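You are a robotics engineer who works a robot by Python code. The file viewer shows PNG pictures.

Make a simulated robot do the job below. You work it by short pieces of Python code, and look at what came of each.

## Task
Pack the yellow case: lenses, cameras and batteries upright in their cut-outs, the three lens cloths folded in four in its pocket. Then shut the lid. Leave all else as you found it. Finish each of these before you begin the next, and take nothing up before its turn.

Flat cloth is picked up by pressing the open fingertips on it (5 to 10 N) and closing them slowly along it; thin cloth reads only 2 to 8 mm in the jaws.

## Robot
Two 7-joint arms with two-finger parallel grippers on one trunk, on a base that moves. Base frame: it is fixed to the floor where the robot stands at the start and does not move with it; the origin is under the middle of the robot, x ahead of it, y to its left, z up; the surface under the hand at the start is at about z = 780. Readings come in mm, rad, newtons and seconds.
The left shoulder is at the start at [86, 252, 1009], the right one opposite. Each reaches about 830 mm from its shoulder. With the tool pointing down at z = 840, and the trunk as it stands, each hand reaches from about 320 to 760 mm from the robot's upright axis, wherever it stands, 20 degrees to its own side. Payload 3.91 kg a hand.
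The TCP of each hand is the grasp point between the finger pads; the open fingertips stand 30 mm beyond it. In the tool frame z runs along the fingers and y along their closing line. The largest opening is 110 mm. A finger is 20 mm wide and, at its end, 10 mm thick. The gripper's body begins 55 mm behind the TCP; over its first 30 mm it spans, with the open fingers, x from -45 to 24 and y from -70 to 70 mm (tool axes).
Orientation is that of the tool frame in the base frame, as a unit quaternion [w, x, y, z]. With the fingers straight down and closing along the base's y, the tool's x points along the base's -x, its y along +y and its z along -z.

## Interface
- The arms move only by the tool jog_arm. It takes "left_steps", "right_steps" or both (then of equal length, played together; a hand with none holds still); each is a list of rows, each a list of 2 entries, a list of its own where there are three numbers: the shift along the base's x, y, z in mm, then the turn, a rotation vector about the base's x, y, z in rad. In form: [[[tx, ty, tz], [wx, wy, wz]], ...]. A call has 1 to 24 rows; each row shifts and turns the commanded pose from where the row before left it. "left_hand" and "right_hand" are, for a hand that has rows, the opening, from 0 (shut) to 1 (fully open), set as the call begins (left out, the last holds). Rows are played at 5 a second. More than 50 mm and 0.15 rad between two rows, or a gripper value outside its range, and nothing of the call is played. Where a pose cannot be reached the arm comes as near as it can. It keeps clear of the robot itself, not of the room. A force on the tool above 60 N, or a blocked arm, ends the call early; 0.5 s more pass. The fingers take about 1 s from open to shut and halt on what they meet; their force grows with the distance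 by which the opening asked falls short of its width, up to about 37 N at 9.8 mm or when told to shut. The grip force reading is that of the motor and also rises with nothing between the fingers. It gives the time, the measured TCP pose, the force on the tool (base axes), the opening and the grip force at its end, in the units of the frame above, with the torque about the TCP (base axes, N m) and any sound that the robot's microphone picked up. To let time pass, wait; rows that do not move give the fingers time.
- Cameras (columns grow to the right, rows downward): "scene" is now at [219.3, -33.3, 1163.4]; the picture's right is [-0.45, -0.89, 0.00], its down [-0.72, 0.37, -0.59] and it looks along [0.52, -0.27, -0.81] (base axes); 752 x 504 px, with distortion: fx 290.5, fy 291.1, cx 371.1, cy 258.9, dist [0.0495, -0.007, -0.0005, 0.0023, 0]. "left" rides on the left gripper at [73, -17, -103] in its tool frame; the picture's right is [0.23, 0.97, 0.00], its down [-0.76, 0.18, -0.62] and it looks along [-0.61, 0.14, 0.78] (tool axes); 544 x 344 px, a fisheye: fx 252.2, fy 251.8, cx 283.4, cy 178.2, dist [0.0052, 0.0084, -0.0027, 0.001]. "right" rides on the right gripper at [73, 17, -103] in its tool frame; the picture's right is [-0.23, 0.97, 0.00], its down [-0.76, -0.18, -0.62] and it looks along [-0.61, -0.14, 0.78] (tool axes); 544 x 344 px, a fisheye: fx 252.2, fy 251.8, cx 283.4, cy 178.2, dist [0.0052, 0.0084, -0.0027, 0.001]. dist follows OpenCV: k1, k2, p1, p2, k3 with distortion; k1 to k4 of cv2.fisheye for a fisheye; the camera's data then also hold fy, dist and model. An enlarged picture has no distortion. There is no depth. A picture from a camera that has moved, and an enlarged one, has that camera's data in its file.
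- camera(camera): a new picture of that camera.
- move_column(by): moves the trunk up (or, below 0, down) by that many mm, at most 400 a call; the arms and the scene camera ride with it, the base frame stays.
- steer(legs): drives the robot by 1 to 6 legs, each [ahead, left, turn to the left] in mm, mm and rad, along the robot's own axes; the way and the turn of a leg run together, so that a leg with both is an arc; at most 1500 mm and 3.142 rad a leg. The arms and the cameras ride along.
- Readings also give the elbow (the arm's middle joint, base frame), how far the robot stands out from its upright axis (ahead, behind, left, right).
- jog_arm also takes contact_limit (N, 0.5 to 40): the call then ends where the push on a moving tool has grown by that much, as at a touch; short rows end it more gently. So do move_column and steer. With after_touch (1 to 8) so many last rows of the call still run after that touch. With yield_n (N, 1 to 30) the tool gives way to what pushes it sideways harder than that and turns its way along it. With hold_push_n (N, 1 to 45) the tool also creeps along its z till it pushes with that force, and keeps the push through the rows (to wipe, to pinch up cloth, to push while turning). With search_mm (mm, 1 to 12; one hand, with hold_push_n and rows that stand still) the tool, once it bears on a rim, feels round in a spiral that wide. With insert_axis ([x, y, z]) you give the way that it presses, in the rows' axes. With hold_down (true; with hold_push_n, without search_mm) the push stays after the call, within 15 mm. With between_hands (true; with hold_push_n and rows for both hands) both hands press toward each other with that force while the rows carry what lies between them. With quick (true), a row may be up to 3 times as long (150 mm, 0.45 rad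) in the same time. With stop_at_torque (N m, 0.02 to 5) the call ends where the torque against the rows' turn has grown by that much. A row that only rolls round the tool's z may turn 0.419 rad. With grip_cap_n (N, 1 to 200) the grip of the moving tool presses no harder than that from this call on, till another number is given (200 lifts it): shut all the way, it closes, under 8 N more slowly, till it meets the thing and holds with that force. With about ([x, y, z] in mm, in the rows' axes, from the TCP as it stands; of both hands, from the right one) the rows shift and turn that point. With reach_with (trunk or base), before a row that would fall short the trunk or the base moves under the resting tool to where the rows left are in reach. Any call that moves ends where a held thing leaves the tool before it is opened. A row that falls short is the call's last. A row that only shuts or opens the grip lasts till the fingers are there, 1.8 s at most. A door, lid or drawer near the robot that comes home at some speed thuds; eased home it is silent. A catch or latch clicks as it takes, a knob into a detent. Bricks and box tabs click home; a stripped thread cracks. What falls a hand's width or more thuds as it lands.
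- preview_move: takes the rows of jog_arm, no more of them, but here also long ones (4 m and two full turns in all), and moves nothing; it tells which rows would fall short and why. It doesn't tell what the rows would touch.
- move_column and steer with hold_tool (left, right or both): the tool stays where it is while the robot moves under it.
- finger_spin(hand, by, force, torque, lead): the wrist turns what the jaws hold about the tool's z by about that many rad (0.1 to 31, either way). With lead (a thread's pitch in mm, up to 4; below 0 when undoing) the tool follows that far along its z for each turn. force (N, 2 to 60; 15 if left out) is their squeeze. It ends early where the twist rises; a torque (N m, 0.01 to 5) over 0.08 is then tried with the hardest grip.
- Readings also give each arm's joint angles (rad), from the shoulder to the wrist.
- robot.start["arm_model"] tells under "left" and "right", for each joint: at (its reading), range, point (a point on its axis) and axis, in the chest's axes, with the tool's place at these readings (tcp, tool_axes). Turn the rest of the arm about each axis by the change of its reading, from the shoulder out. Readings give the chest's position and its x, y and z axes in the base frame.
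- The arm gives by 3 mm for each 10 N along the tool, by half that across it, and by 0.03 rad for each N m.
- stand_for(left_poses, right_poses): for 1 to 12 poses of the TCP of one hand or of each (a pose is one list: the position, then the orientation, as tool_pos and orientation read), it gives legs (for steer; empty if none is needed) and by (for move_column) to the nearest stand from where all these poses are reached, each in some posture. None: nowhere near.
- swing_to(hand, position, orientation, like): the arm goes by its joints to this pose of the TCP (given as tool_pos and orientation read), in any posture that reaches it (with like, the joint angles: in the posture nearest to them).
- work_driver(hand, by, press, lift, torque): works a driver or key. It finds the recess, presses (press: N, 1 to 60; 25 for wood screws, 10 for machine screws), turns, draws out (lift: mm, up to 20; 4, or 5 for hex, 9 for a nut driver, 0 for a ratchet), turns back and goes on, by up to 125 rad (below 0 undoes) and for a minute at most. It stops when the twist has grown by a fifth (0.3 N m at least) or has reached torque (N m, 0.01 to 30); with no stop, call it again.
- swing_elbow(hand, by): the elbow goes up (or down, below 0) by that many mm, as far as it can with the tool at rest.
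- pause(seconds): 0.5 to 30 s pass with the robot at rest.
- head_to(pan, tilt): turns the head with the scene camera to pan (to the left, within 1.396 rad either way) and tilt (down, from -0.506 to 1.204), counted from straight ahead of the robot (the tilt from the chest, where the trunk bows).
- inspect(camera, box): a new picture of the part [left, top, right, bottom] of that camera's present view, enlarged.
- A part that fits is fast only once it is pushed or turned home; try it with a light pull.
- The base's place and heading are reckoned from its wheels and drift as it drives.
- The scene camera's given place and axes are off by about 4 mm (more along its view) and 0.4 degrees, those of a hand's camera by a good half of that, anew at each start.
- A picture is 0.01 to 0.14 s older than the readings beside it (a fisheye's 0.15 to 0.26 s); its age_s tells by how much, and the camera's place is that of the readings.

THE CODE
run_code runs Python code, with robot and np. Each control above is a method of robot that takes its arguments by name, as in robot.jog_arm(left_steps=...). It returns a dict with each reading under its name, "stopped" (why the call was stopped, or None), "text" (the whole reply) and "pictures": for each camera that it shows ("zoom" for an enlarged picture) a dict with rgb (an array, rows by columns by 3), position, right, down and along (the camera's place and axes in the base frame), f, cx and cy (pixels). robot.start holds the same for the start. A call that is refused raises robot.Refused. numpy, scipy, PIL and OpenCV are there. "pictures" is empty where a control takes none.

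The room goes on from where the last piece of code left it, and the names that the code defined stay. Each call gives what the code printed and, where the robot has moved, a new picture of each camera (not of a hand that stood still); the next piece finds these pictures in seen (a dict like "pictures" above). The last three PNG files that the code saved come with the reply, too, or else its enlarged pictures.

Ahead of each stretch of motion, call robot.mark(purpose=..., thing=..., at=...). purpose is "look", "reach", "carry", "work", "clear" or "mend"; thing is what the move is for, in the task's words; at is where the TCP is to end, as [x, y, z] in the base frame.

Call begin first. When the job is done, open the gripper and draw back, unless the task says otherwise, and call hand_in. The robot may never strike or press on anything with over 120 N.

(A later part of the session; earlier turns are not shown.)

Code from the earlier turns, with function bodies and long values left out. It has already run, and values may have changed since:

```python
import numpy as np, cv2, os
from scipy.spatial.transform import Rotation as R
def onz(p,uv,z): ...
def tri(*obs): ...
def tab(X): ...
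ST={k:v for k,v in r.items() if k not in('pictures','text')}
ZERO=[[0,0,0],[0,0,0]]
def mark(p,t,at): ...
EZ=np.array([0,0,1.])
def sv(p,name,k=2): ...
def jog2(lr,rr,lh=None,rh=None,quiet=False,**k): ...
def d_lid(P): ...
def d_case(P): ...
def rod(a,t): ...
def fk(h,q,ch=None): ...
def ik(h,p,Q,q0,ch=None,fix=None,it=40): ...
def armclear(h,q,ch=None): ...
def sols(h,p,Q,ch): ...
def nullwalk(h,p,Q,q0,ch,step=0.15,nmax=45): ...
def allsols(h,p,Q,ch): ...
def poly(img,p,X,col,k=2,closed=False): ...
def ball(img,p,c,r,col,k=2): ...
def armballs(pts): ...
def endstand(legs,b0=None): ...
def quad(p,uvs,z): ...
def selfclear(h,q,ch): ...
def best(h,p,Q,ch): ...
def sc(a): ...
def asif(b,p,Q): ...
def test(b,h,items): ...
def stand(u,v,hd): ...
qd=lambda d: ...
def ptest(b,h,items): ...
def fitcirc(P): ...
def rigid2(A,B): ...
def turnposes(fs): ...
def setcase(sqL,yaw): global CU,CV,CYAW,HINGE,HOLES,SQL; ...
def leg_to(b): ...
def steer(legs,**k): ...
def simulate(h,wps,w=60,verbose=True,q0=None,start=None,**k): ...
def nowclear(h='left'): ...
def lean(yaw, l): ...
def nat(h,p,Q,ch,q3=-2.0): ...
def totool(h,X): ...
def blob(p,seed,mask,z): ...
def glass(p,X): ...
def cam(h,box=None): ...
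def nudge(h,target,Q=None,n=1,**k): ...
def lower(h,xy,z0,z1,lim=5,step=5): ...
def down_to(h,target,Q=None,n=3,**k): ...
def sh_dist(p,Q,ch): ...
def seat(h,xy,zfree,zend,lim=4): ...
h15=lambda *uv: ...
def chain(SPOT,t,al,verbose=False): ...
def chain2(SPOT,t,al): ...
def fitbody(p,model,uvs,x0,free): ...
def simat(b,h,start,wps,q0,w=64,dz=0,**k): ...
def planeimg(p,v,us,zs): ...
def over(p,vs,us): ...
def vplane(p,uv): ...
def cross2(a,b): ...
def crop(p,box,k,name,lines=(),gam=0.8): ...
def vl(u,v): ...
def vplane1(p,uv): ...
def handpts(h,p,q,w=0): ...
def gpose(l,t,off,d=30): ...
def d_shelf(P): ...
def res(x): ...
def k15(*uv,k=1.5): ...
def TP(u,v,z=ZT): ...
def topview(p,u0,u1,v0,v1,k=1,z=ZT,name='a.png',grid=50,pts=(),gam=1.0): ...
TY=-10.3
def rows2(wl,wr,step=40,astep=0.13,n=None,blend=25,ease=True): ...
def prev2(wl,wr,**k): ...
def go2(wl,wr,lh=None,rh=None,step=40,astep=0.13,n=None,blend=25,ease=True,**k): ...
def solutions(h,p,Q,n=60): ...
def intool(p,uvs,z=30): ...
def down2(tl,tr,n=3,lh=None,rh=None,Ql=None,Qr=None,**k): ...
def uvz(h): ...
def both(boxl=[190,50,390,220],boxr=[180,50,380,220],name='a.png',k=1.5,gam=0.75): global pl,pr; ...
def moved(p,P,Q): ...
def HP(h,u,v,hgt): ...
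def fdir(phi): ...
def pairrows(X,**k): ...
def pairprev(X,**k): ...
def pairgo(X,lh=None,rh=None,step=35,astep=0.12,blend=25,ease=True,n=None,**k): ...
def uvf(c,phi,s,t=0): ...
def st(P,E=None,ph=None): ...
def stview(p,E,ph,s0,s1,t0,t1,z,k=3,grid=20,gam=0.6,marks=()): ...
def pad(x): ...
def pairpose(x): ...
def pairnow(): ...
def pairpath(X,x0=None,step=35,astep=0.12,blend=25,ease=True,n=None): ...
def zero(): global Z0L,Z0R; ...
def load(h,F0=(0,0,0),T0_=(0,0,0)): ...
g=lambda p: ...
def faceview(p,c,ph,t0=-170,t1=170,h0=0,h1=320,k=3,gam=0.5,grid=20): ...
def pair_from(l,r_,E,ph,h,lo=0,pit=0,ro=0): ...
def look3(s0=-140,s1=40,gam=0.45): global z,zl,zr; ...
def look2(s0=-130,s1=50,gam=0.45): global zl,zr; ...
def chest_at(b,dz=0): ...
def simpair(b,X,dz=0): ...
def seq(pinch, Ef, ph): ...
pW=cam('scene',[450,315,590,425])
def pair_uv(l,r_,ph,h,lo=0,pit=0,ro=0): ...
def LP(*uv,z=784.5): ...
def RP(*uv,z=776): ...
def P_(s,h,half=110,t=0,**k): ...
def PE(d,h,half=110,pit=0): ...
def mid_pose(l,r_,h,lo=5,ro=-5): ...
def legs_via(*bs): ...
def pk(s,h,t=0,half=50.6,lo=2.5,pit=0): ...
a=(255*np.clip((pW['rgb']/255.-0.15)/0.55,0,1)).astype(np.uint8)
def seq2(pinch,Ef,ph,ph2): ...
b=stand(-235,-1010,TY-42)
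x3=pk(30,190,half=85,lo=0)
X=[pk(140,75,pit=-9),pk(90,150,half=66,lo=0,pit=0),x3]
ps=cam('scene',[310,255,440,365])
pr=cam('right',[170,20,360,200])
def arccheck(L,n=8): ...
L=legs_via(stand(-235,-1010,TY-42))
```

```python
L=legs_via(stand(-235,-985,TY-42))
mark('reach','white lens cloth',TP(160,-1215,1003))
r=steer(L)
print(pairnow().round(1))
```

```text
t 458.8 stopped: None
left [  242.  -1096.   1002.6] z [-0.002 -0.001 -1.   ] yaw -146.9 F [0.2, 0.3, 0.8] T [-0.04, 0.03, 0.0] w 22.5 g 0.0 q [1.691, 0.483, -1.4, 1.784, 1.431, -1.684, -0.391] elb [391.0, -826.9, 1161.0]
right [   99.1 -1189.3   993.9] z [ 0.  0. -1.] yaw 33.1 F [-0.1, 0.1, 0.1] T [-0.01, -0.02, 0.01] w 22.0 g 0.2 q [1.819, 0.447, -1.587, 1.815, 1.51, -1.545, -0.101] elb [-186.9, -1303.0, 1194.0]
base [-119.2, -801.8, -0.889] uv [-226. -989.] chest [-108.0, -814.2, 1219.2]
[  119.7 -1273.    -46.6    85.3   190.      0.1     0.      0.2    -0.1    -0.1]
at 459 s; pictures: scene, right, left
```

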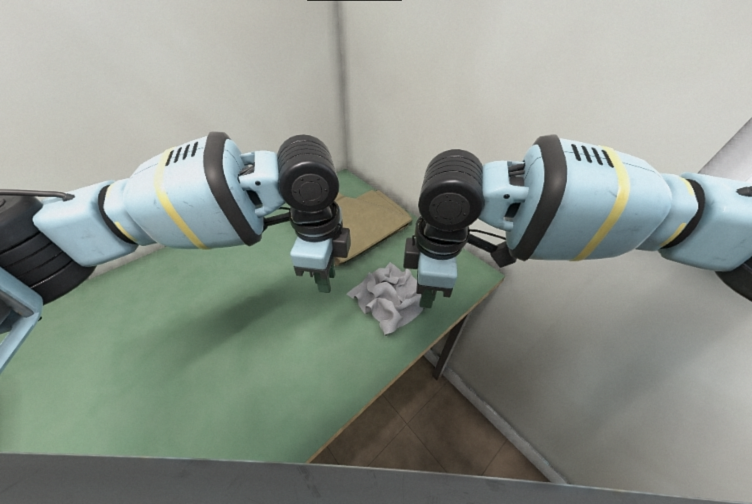

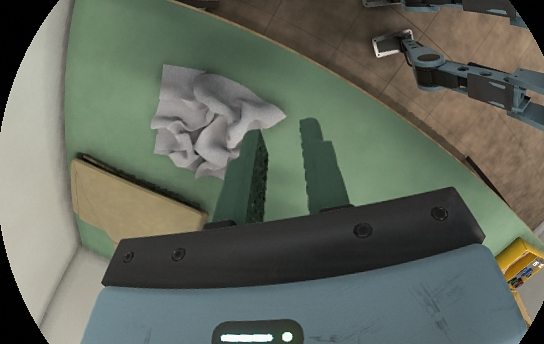

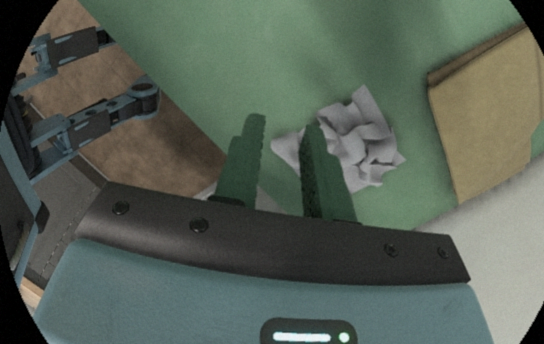

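```python
ps=cam('scene',[340,255,435,345]); sv(ps,'a.png',k=1.6)
pl=cam('left',[262,75,412,200]); pr=cam('right',[145,55,295,190]); sv(np.hstack([pl['rgb'],pr['rgb']]),'b.png',k=1.5)
plA,prA,psA=pl,pr,ps
pz=cam('right',[225,85,295,150]); pzl=cam('left',[262,115,322,180]); sv(np.hstack([pzl['rgb'],pz['rgb']]),'c.png',k=1.5)
```

```text
at 459 s; pictures: a.png, b.png, c.png
```

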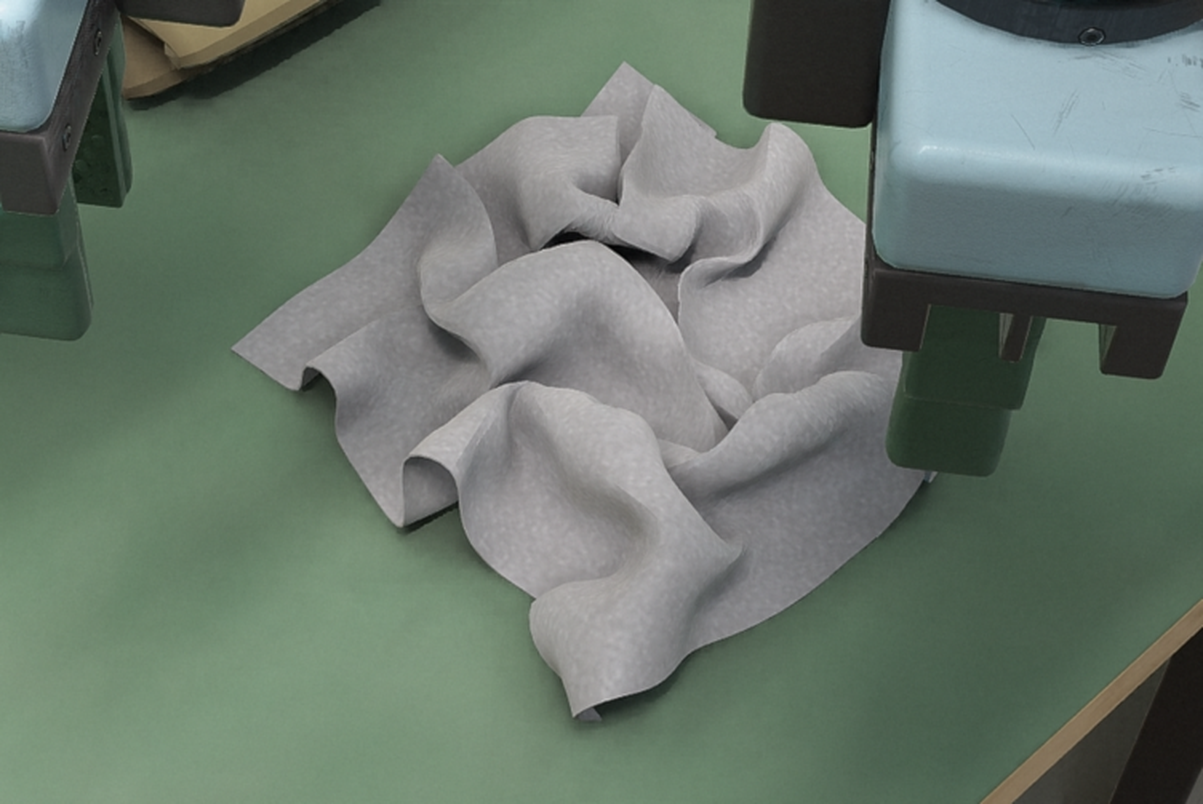

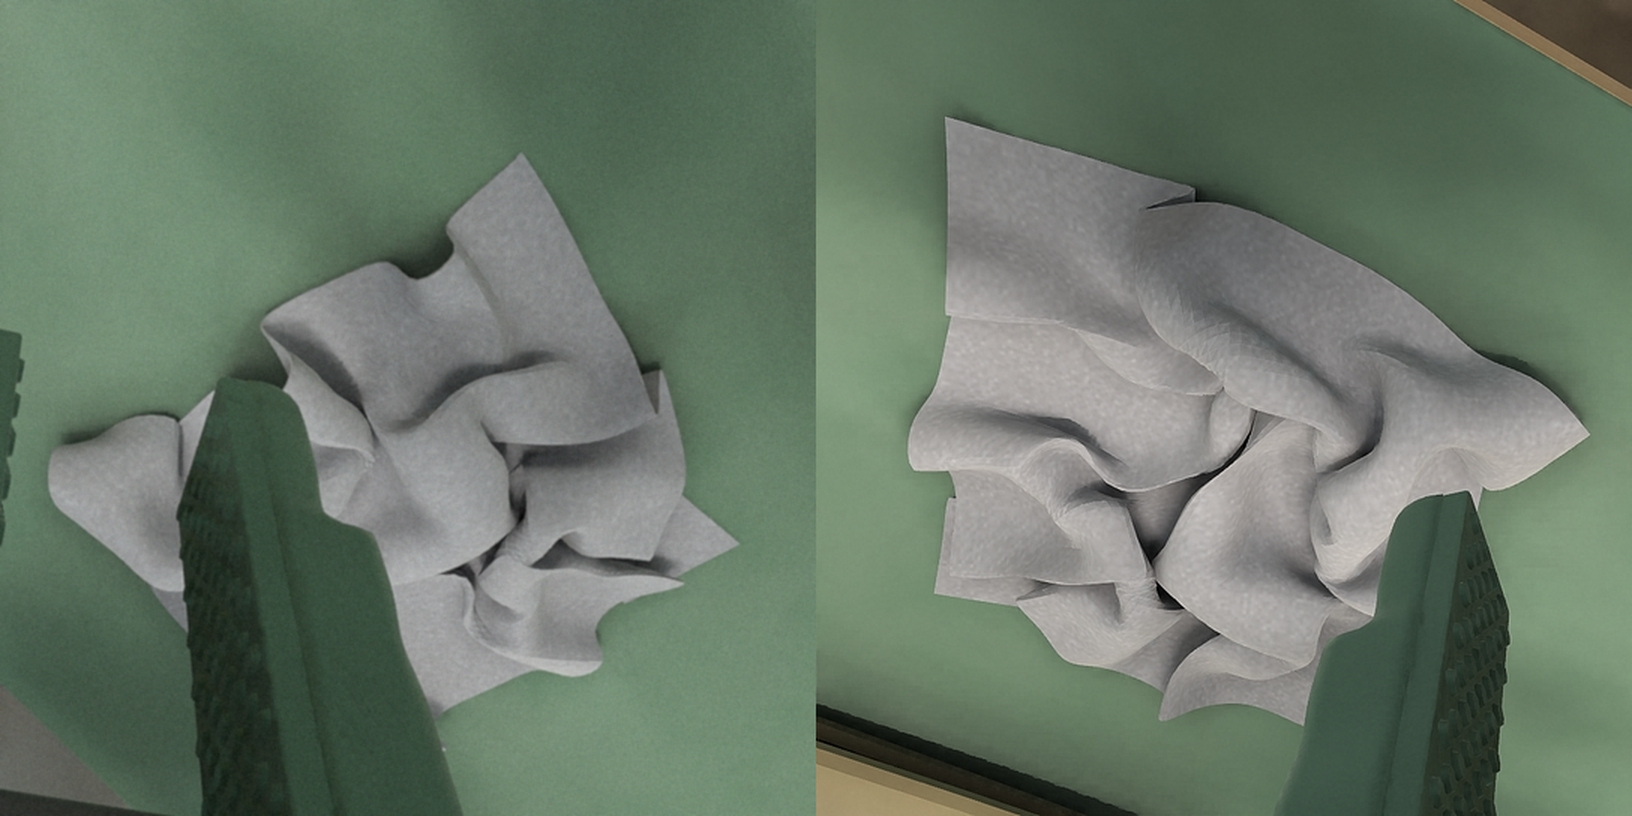

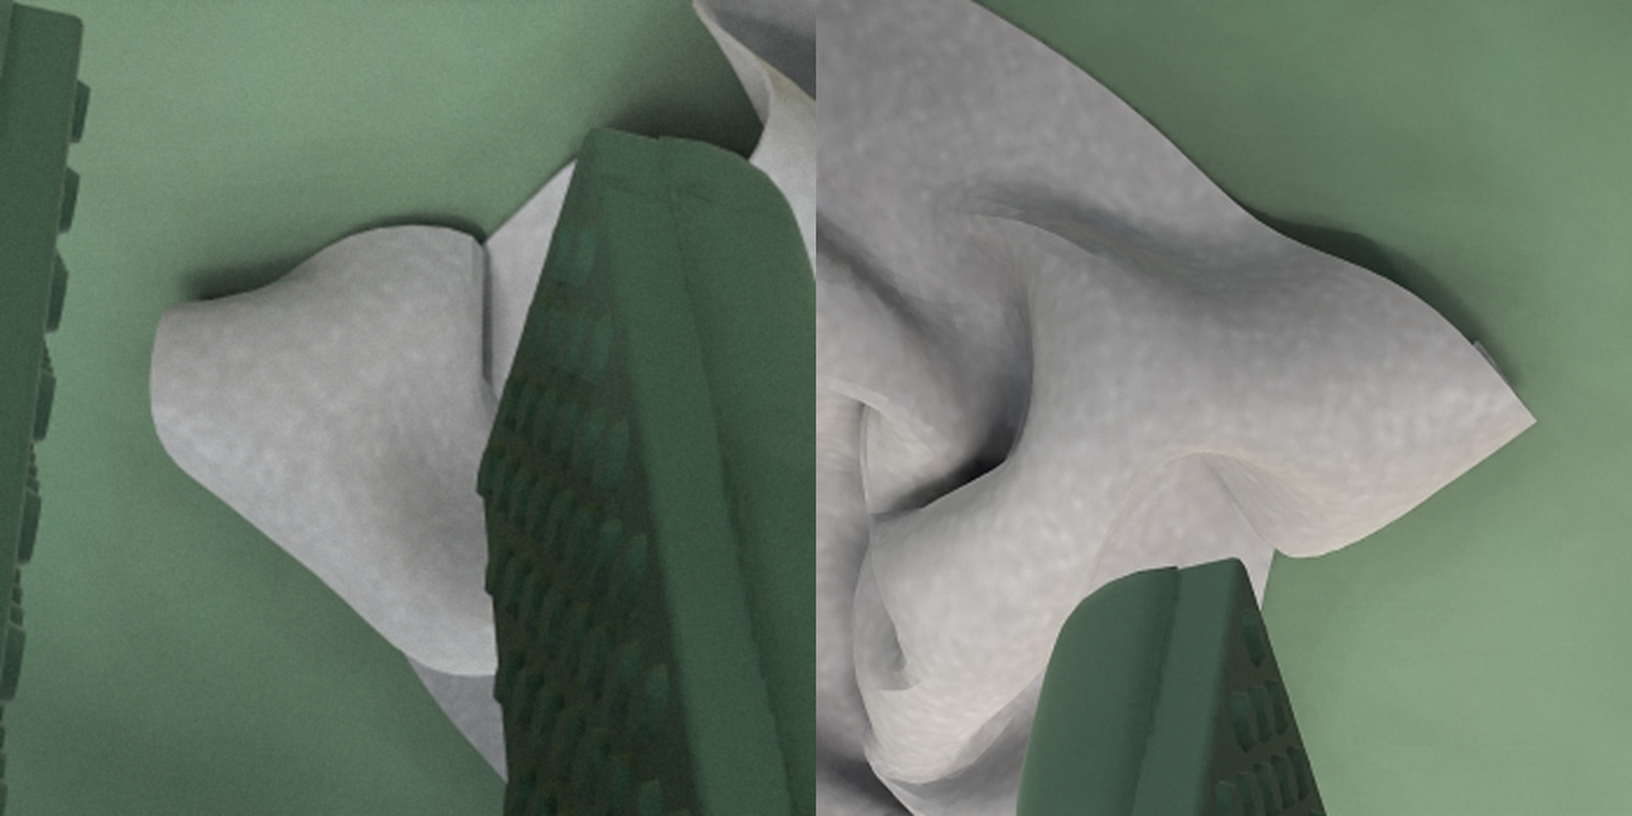

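```python
def K(xy,k): return (np.array([xy],float)+0.5)/k-0.5
def T3(*o):
    X,e=tri(*o); return np.r_[tab(X[None,:2])[0].round(1),X[2]],e
pWk=1.8
print('fold tip',T3((ps,K((573,716),1.6)),(pz,K((1535-816,420),1.5))),T3((ps,K((573,716),1.6)),(pW,K((371,766),1.8))))
print('under tip',T3((ps,K((601,720),1.6)),(pz,K((1477-816,342),1.5))))
print('lobe end',T3((ps,K((533,601),1.6)),(pz,K((1280-816,551),1.5)),(pzl,K((478,240),1.5))))
print('far-left',T3((ps,K((232,349),1.6)),(pl,K((521,153),1.5))),LP((521,153),z=783))
print('far edge',LP((560,220),(600,295),(630,355),z=783),'strip end',LP((448,220),z=783))
print('near-right',RP((946,118)),'near edge',RP((1193,187),(1300,232),(1400,288),(1480,352)))
print('tips on table',tab(onz(pz,K((1535-816,420),1.5),781)),tab(onz(pz,K((1477-816,342),1.5),776)))
topview(pr,60,200,-1420,-1280,k=6,z=782,name='a.png',grid=10,gam=1.0)
topview(pl,150,280,-1420,-1280,k=6,z=784,name='b.png',grid=10,gam=1.0)
```

```text
fold tip (array([  112.6, -1292.9,   778. ]), [3.0, 3.0]) (array([   54. , -1247.1,   934.1]), [8.5, 8.5])
under tip (array([  111.5, -1301.7,   766.7]), [3.2, 3.2])
lobe end (array([  142.8, -1309.8,   779.9]), [5.5, 4.1, 2.9])
far-left (array([  257.9, -1293.3,   774.6]), [3.8, 3.8]) [[  257.8 -1293.8]]
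far edge [[  260.1 -1316.3]
 [  262.  -1342.9]
 [  263.1 -1365.5]] strip end [[  234.8 -1299.6]]
near-right [[  125.3 -1478. ]] near edge [[  109.5 -1418.3]
 [  105.9 -1389.7]
 [  105.8 -1360.1]
 [  110.8 -1332.5]]
tips on table [[  114.642 -1293.432]] [[  111.427 -1303.489]]
at 459 s; pictures: a.png, b.png
```

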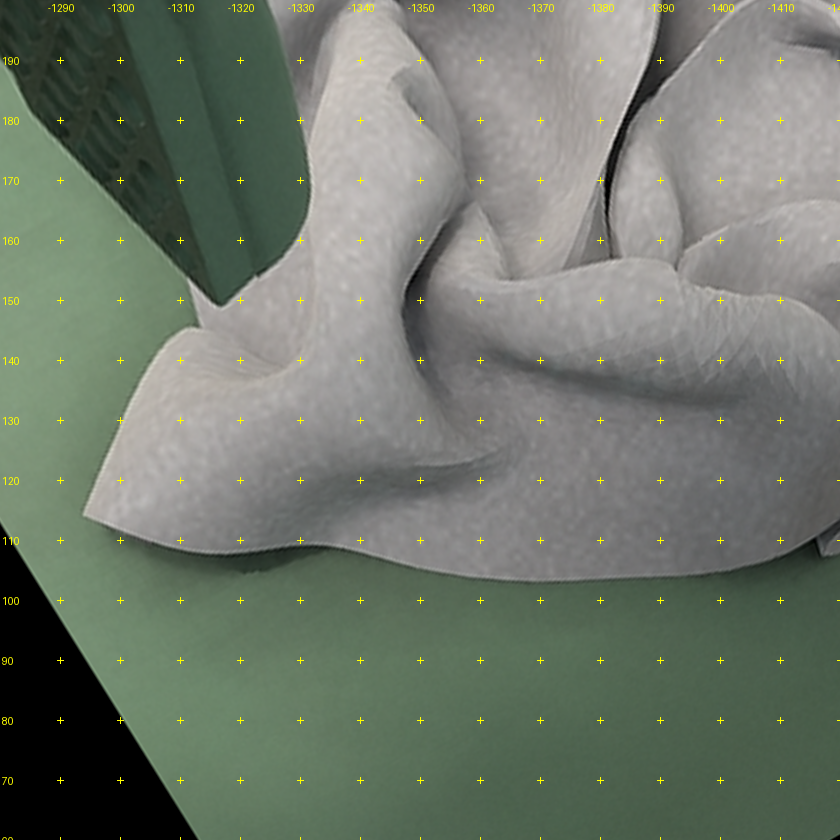

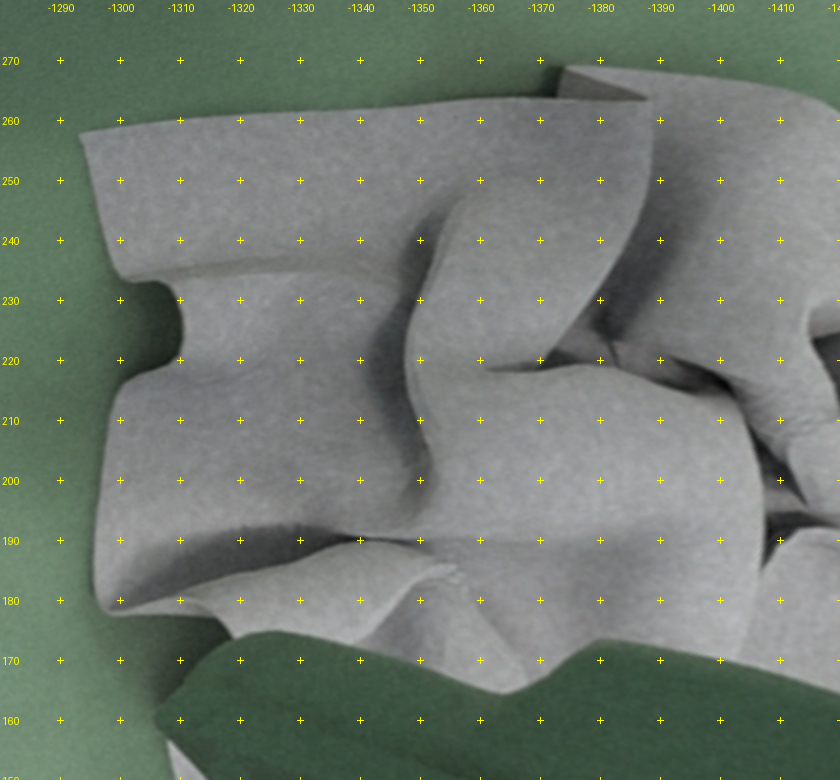

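```python
pf=cam('scene'); print('table corners',tab(onz(pf,[(503.5,276),(350,172),(310,462)],782)).round())
x1=pair_uv((249,-1319),(121,-1306.5),-89,58)
X=[[(x1[0]+120)/2,(x1[1]-1273)/2,-70,75,140],x1]
b=np.array(ST['robot x, y, heading'])
simpair(b,[list(pairnow())]+X+[x1[:4]+[0]+x1[5:]])
pairprev(X)
```

```text
table corners [[   46. -1644.]
 [  694. -1611.]
 [    8. -1043.]]
   [  120. -1273.   -47.    85.   190.] ok sw 448 q6 -1.68 q7 -0.39 vmin -1261 | ok sw 441 q6 -1.54 q7 -0.10 vmin -1565
   [  152. -1293.   -70.    75.   140.] ok sw 519 q6 -1.57 q7 -1.00 vmin -1314 | ok sw 467 q6 -1.48 q7 0.29 vmin -1548
   [  185. -1313.   -89.    64.    58.] ok sw 592 q6 -1.41 q7 -1.56 vmin -1365 | ok sw 520 q6 -1.37 q7 0.54 vmin -1511
   [  185. -1313.   -89.    64.     0.] ok sw 609 q6 -1.31 q7 -1.63 vmin -1365 | ok sw 541 q6 -1.28 q7 0.50 vmin -1495
8 rows: every row is in reach
at 459 s; pictures: scene
```

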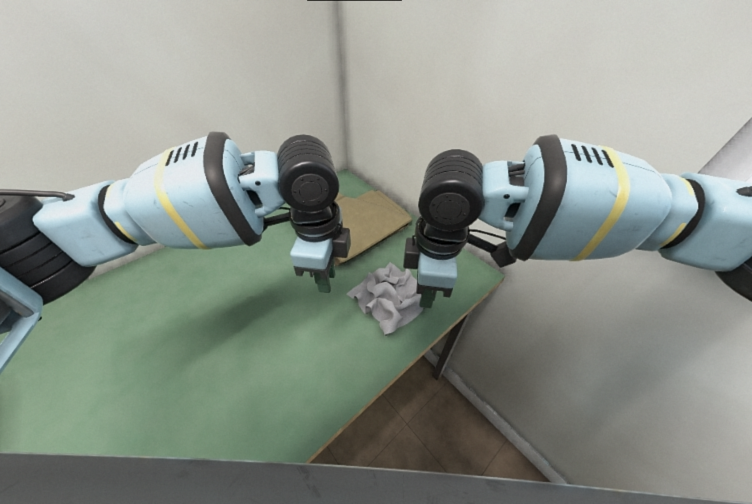

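```python
mark('reach','white lens cloth',pairpose(x1)[0][0])
r=pairgo(X,lh=38/110,rh=38/110,step=40)
both([190,30,410,200],[160,30,380,200],k=1.5,gam=0.9)
```

```text
t 460.9 stopped: None
left [  289.1 -1211.4   870.2] z [ 0.004  0.002 -1.   ] yaw 170.8 F [-0.3, 0.5, 0.7] T [-0.06, -0.03, 0.01] w 37.5 g 0.0 q [1.573, 0.138, -1.511, 0.979, 1.307, -1.419, -1.557] elb [313.1, -908.9, 1115.0]
right [  165.7 -1175.4   862.7] z [-0.002 -0.004 -1.   ] yaw -9.3 F [-0.1, 0.0, -0.1] T [0.02, -0.02, 0.01] w 38.0 g 0.0 q [1.595, 0.206, -1.674, 1.438, 1.314, -1.384, 0.539] elb [-123.1, -1258.9, 1117.9]
  > left joints allow a turn about the tool's z of: [1.396, -4.712]
  > right joints allow a turn about the tool's z of: [3.142, -3.491]
pair [  184.7 -1312.8   -88.9    63.9    58.2    -0.2    -0.1    -1.     15.7     0.1]
at 461 s; pictures: scene, right, left, a.png
```

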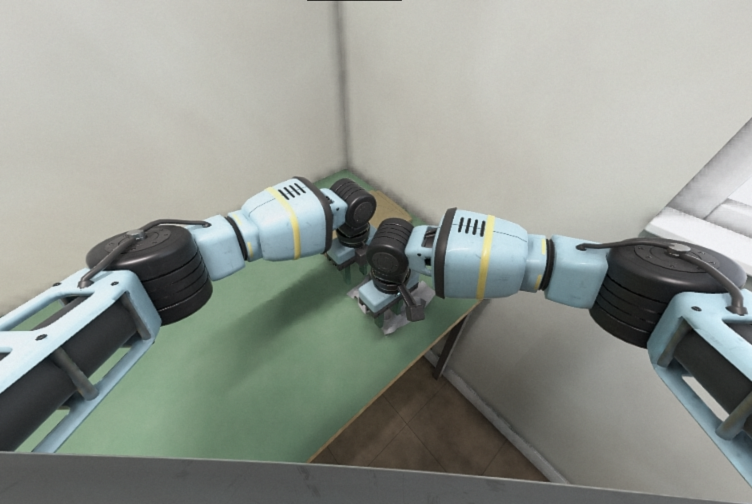

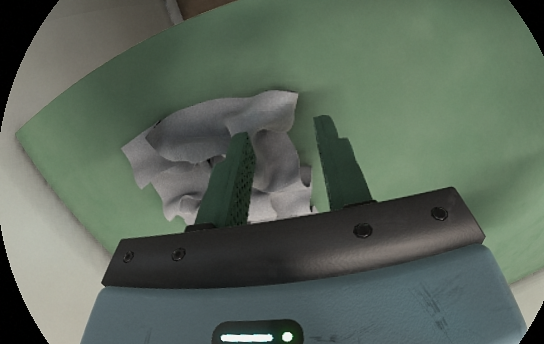

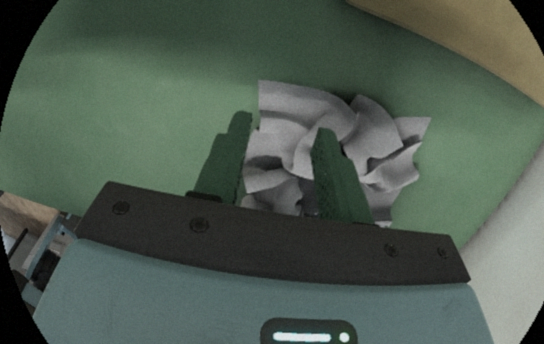

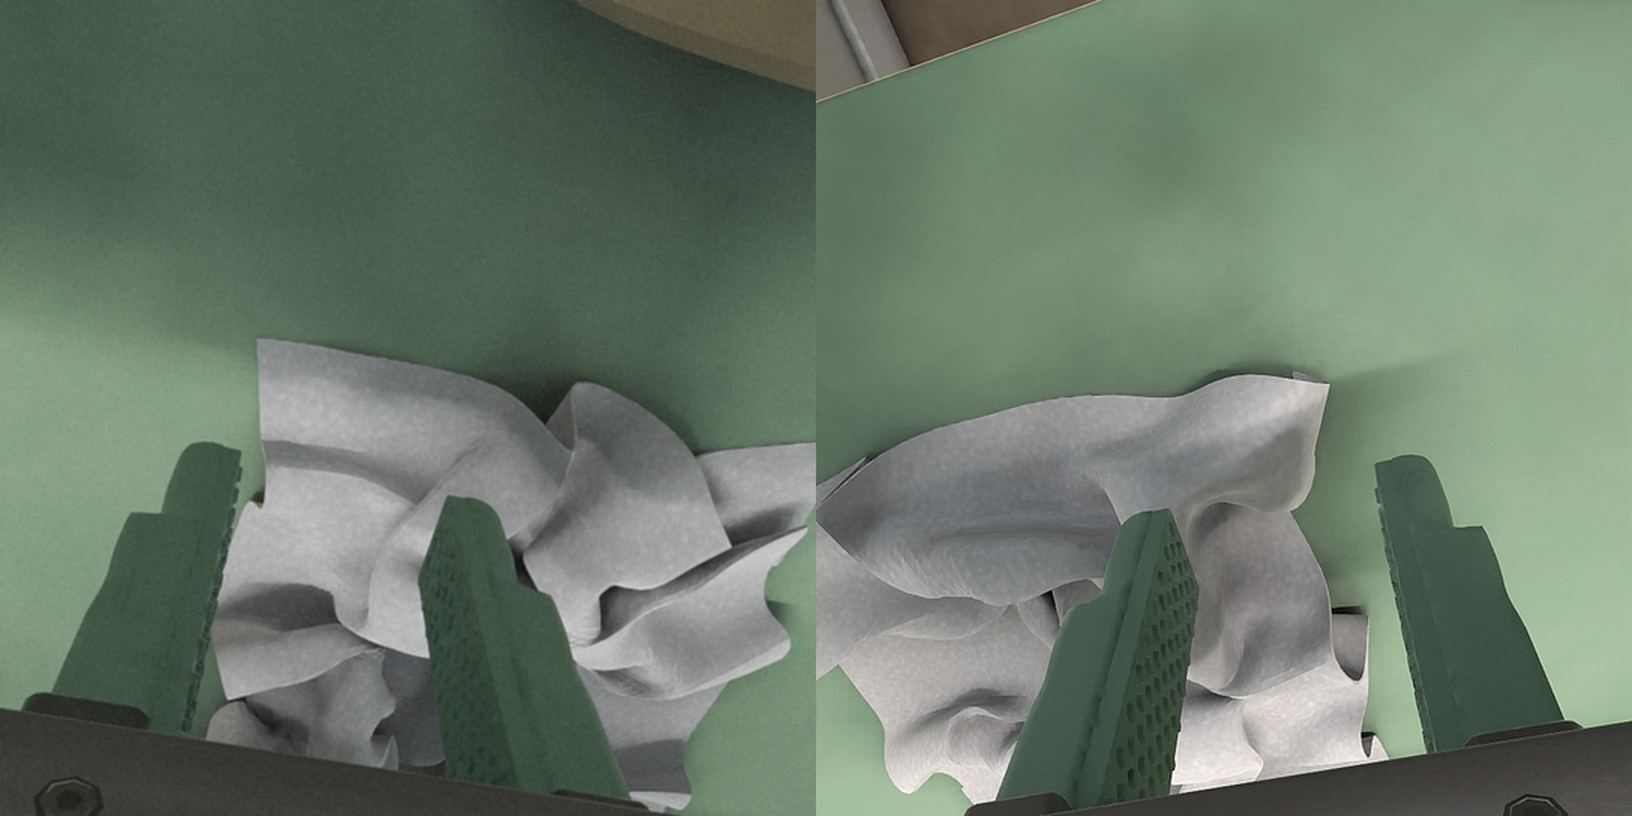

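```python
print('left',LP((257,339),(330,349),(400,363),(470,378),(262,440),z=783))
print('left tri',T3((pl,K((257,339),1.5)),(plA,K((521,153),1.5))))
print('right tip',T3((pr,K((1329-816,384),1.5)),(pz,K((1535-816,420),1.5))),RP((1329,384),z=781))
print('right under',T3((pr,K((1294-816,372),1.5)),(pz,K((1477-816,342),1.5))),RP((1294,372),z=776))
print('edge',RP((1240,376),z=783),RP((1170,397),(1100,395),z=777))
print(uvz('left'),uvz('right'))
pz2=cam('right',[240,75,310,140]); sv(pz2,'a.png',k=1.6)
```

```text
left [[  260.  -1296.7]
 [  262.  -1314.2]
 [  263.  -1331.6]
 [  263.8 -1349.5]
 [  235.4 -1302.6]]
left tri (array([  258.4, -1296.4,   777.2]), [0.2, 0.2])
right tip (array([  112.8, -1293.8,   782.6]), [1.2, 1.2]) [[  112.1 -1293.6]]
right under (array([  112.3, -1302.2,   770.1]), [1.2, 1.2]) [[  109.2 -1301.6]]
edge [[  105.1 -1313.9]] [[  108.4 -1333. ]
 [  104.3 -1349.9]]
[  248.6 -1319.4   870.2] [  120.8 -1306.1   862.7]
at 461 s; pictures: a.png
```

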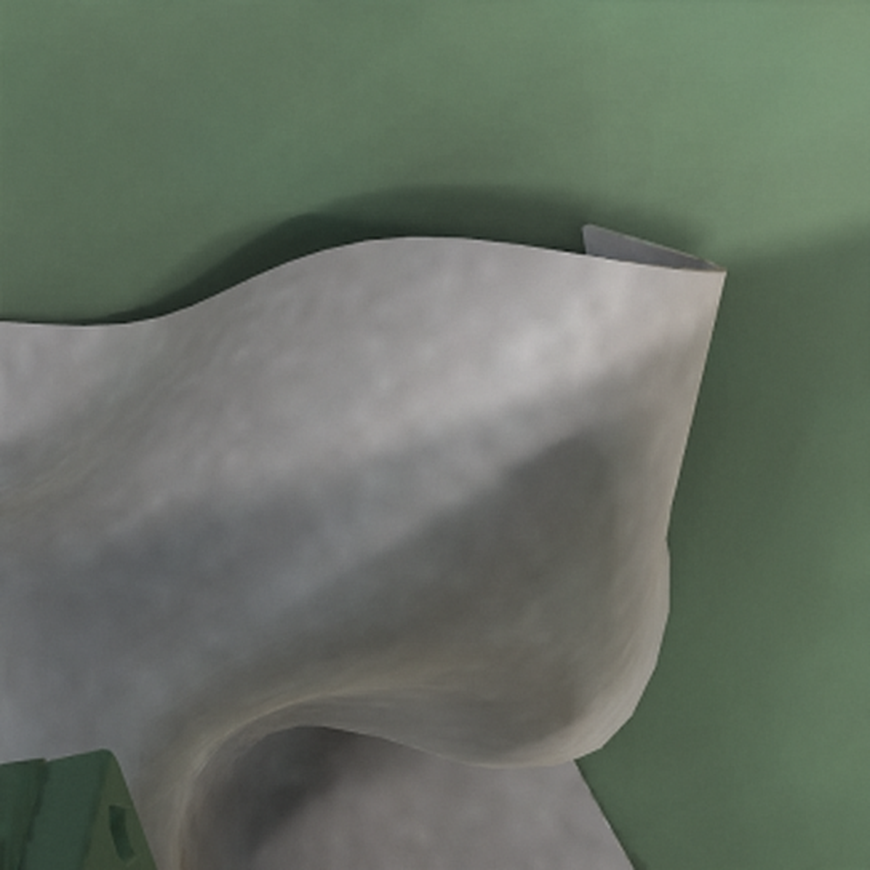

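```python
x2=pair_uv((250.5,-1322.5),(121.5,-1301.5),-89,6)
mark('reach','white lens cloth',pairpose(x2)[0][0])
r=pairgo([x2],rh=30/110,step=18,quiet=True)
ZL=(np.array(ST['left_wrist_force']),np.array(ST['left_ft_torque'])); ZR=(np.array(ST['right_wrist_force']),np.array(ST['right_ft_torque']))
print(ZL,ZR)
mark('work','white lens cloth: pinch two corners',pairpose(x2)[0][0]-EZ*7)
r=jog2([ZERO]*6,[ZERO]*6,hold_push_n=8)
load('left',*ZL); load('right',*ZR)
both(gam=0.9)
```

```text
pair [  185.8 -1311.2   -88.8    64.3     5.9    -0.2     0.1    -0.2    23.3     0. ]
(array([-0.1,  0.3,  0.6]), array([-0.04, -0.01,  0.  ])) (array([ 0. ,  0.1, -0.1]), array([ 0.  , -0.01,  0.01]))
t 463.7 stopped: None
left [  289.9 -1214.1   811. ] z [ 0.002 -0.006 -1.   ] yaw 170.9 F [0.7, 3.3, 10.5] T [-0.18, 0.11, -0.01] w 37.2 g 0.1 q [1.482, 0.059, -1.518, 0.789, 1.264, -1.312, -1.648] elb [286.2, -918.0, 1086.2]
right [  167.3 -1170.5   804.3] z [-0.    -0.002 -1.   ] yaw -9.2 F [-1.4, -0.8, 8.0] T [-0.08, 0.0, 0.01] w 29.0 g 0.0 q [1.494, 0.162, -1.705, 1.321, 1.243, -1.3, 0.499] elb [-118.0, -1241.9, 1086.0]
  > left joints allow a turn about the tool's z of: [1.222, -4.712]
  > right joints allow a turn about the tool's z of: [2.618, -3.491]
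left push 9.9 centre of load in tool x,y -10.8 25.0 uvz [  249.9 -1321.9   811. ] w 37.2 g 0.1
right push 8.1 centre of load in tool x,y -4.9 -5.8 uvz [  121.5 -1300.9   804.3] w 29.0 g 0.0
at 464 s; pictures: scene, right, left, a.png
```

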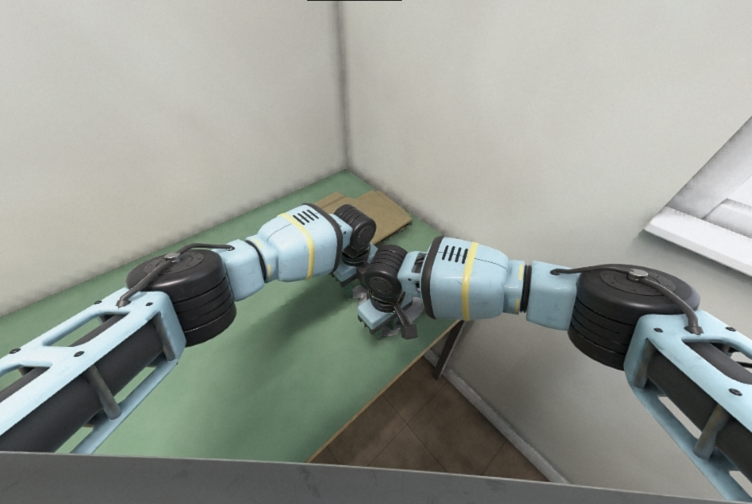

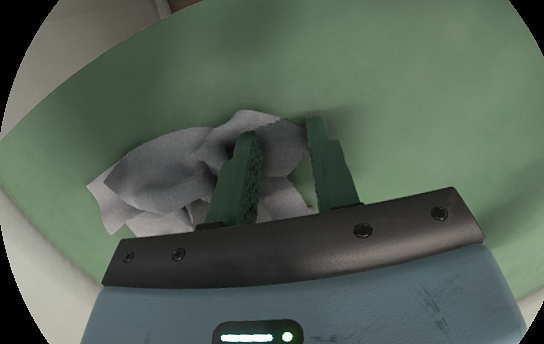

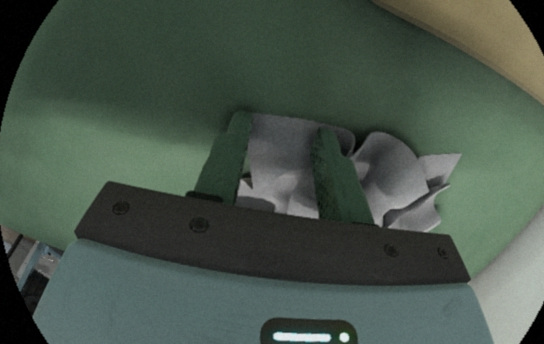

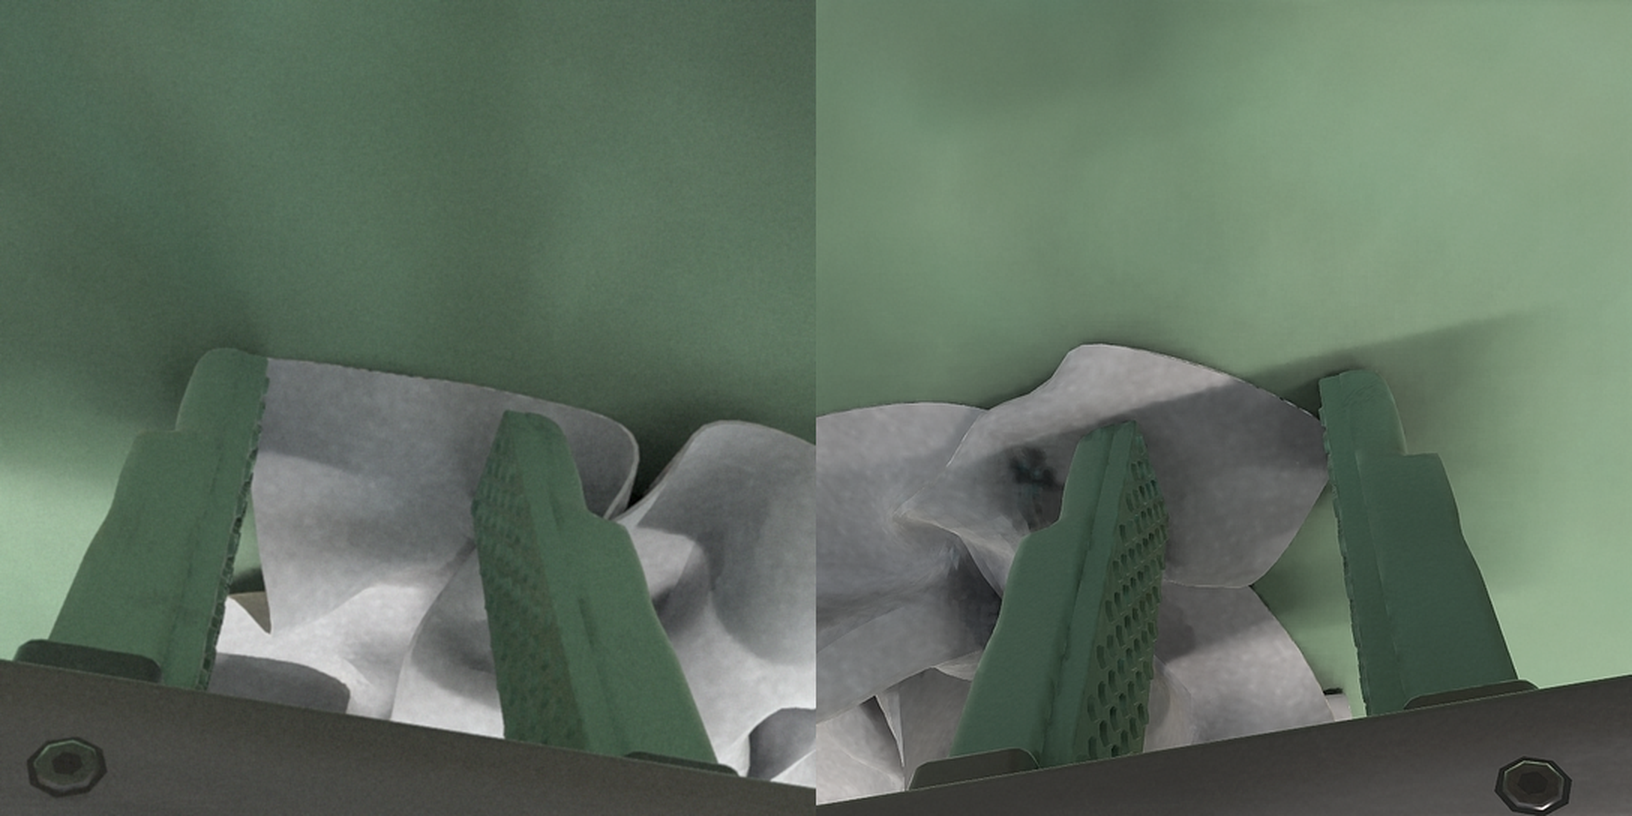

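```python
f_=fdir(-89); e_=fdir(1)
rows=[[list(map(float,-f_*1.3)),list(map(float,e_*-0.044))]]+[ZERO]*3
r=jog2(rows,[ZERO]*4,hold_push_n=8)
load('left',*ZL); load('right',*ZR)
both([215,85,360,185],[215,85,360,185],gam=0.8)
```

```text
t 464.7 stopped: None
left [  290.2 -1213.    811.7] z [-0.007 -0.042 -0.999] yaw 170.9 F [1.0, 0.8, 7.1] T [0.09, -0.01, -0.02] w 37.5 g 0.0 q [1.475, 0.099, -1.511, 0.859, 1.253, -1.286, -1.621] elb [296.0, -909.2, 1084.0]
right [  167.3 -1170.6   804.3] z [ 0.  0. -1.] yaw -9.2 F [-2.5, 0.2, 9.5] T [-0.05, 0.01, 0.01] w 29.0 g 0.1 q [1.494, 0.162, -1.703, 1.321, 1.243, -1.3, 0.499] elb [-118.1, -1242.1, 1085.1]
  > left joints allow a turn about the tool's z of: [1.396, -4.712]
  > right joints allow a turn about the tool's z of: [2.618, -3.491]
left push 6.5 centre of load in tool x,y -7.9 -17.9 uvz [  250.  -1320.8   811.7] w 37.5 g 0.0
right push 9.6 centre of load in tool x,y -6.5 -4.5 uvz [  121.5 -1301.    804.3] w 29.0 g 0.1
at 465 s; pictures: scene, a.png
```

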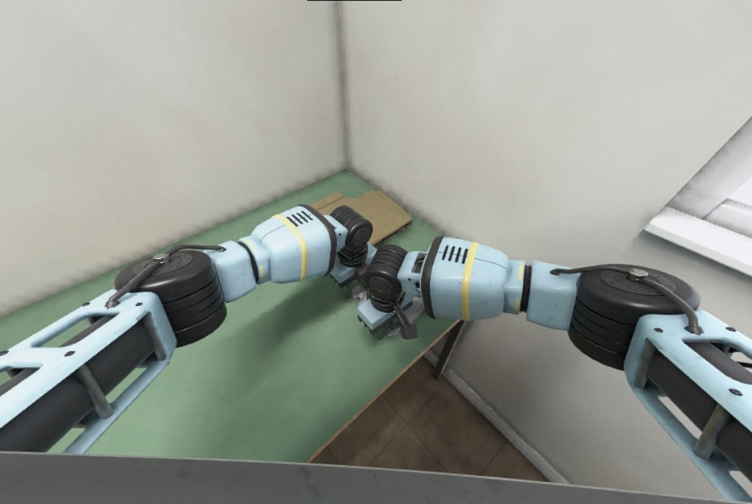

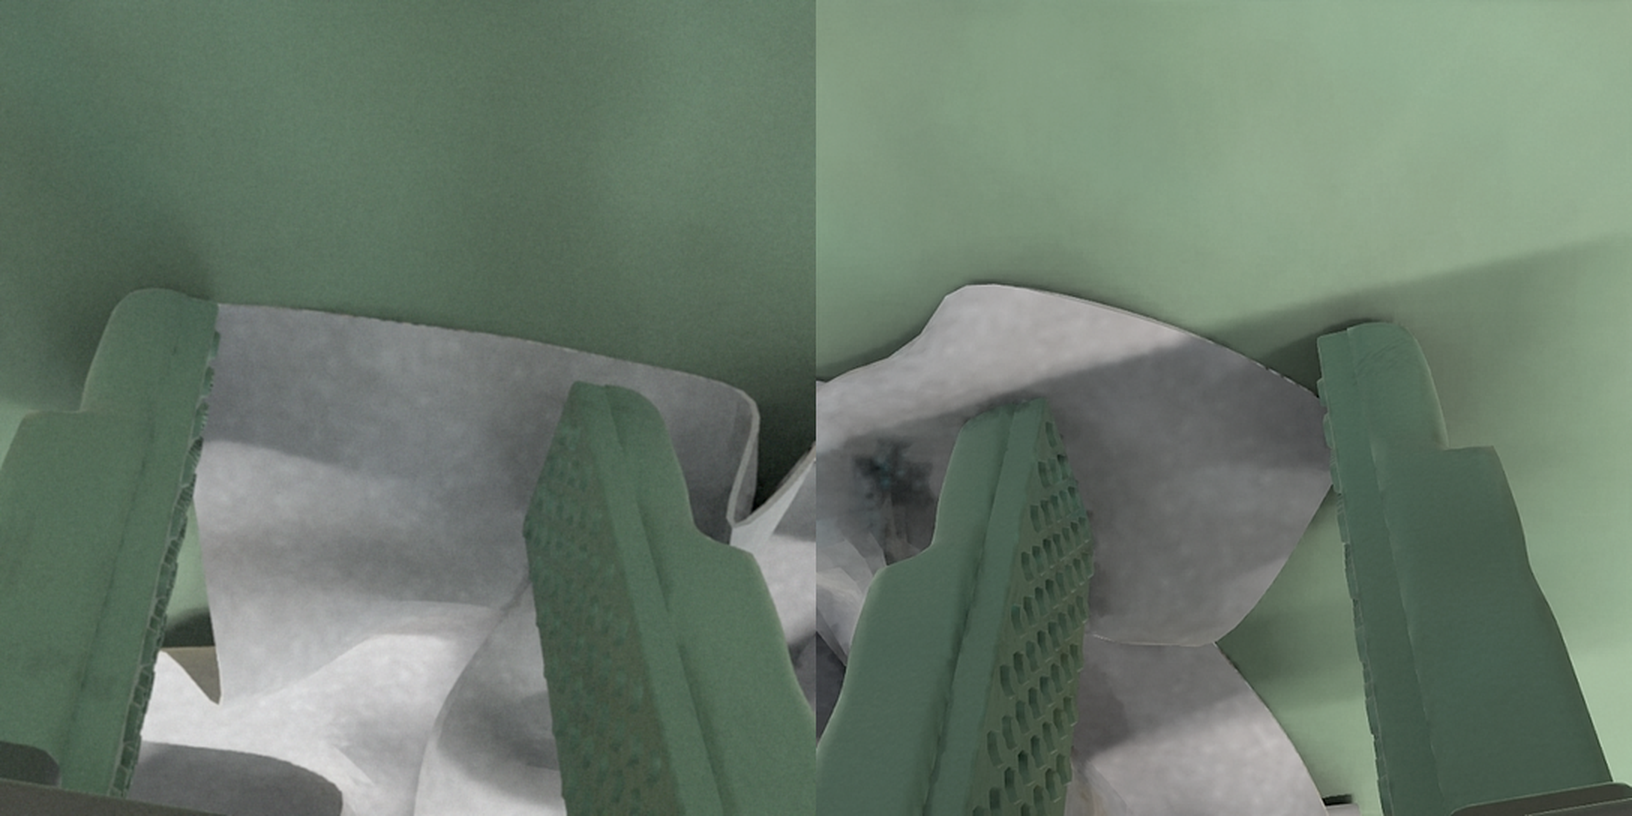

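```python
r=jog2([ZERO]*5,[ZERO]*5,lh=0,rh=0,hold_push_n=8,grip_cap_n=7.5)
load('left',*ZL); load('right',*ZR)
both([215,85,360,185],[215,85,360,185],gam=0.8)
```

```text
t 470.7 stopped: None
left [  290.4 -1212.9   811.2] z [-0.008 -0.046 -0.999] yaw 171.1 F [0.8, 1.7, 9.7] T [0.0, 0.01, -0.01] w 2.0 g 21.7 q [1.471, 0.099, -1.504, 0.859, 1.248, -1.285, -1.621] elb [296.2, -908.1, 1083.0]
right [  167.9 -1170.5   804.5] z [ 0.004 -0.002 -1.   ] yaw -9.3 F [0.1, 0.0, 7.5] T [0.03, -0.07, 0.01] w 0.0 g 3.0 q [1.492, 0.162, -1.702, 1.325, 1.236, -1.299, 0.503] elb [-119.0, -1242.0, 1085.0]
  > left joints allow a turn about the tool's z of: [1.396, -4.712]
  > right joints allow a turn about the tool's z of: [2.618, -3.491]
left push 9.2 centre of load in tool x,y -5.1 -0.4 uvz [  250.2 -1320.7   811.2] w 2.0 g 21.7
right push 7.6 centre of load in tool x,y -6.6 5.5 uvz [  122.1 -1300.8   804.5] w 0.0 g 3.0
at 471 s; pictures: scene, right, left, a.png
```

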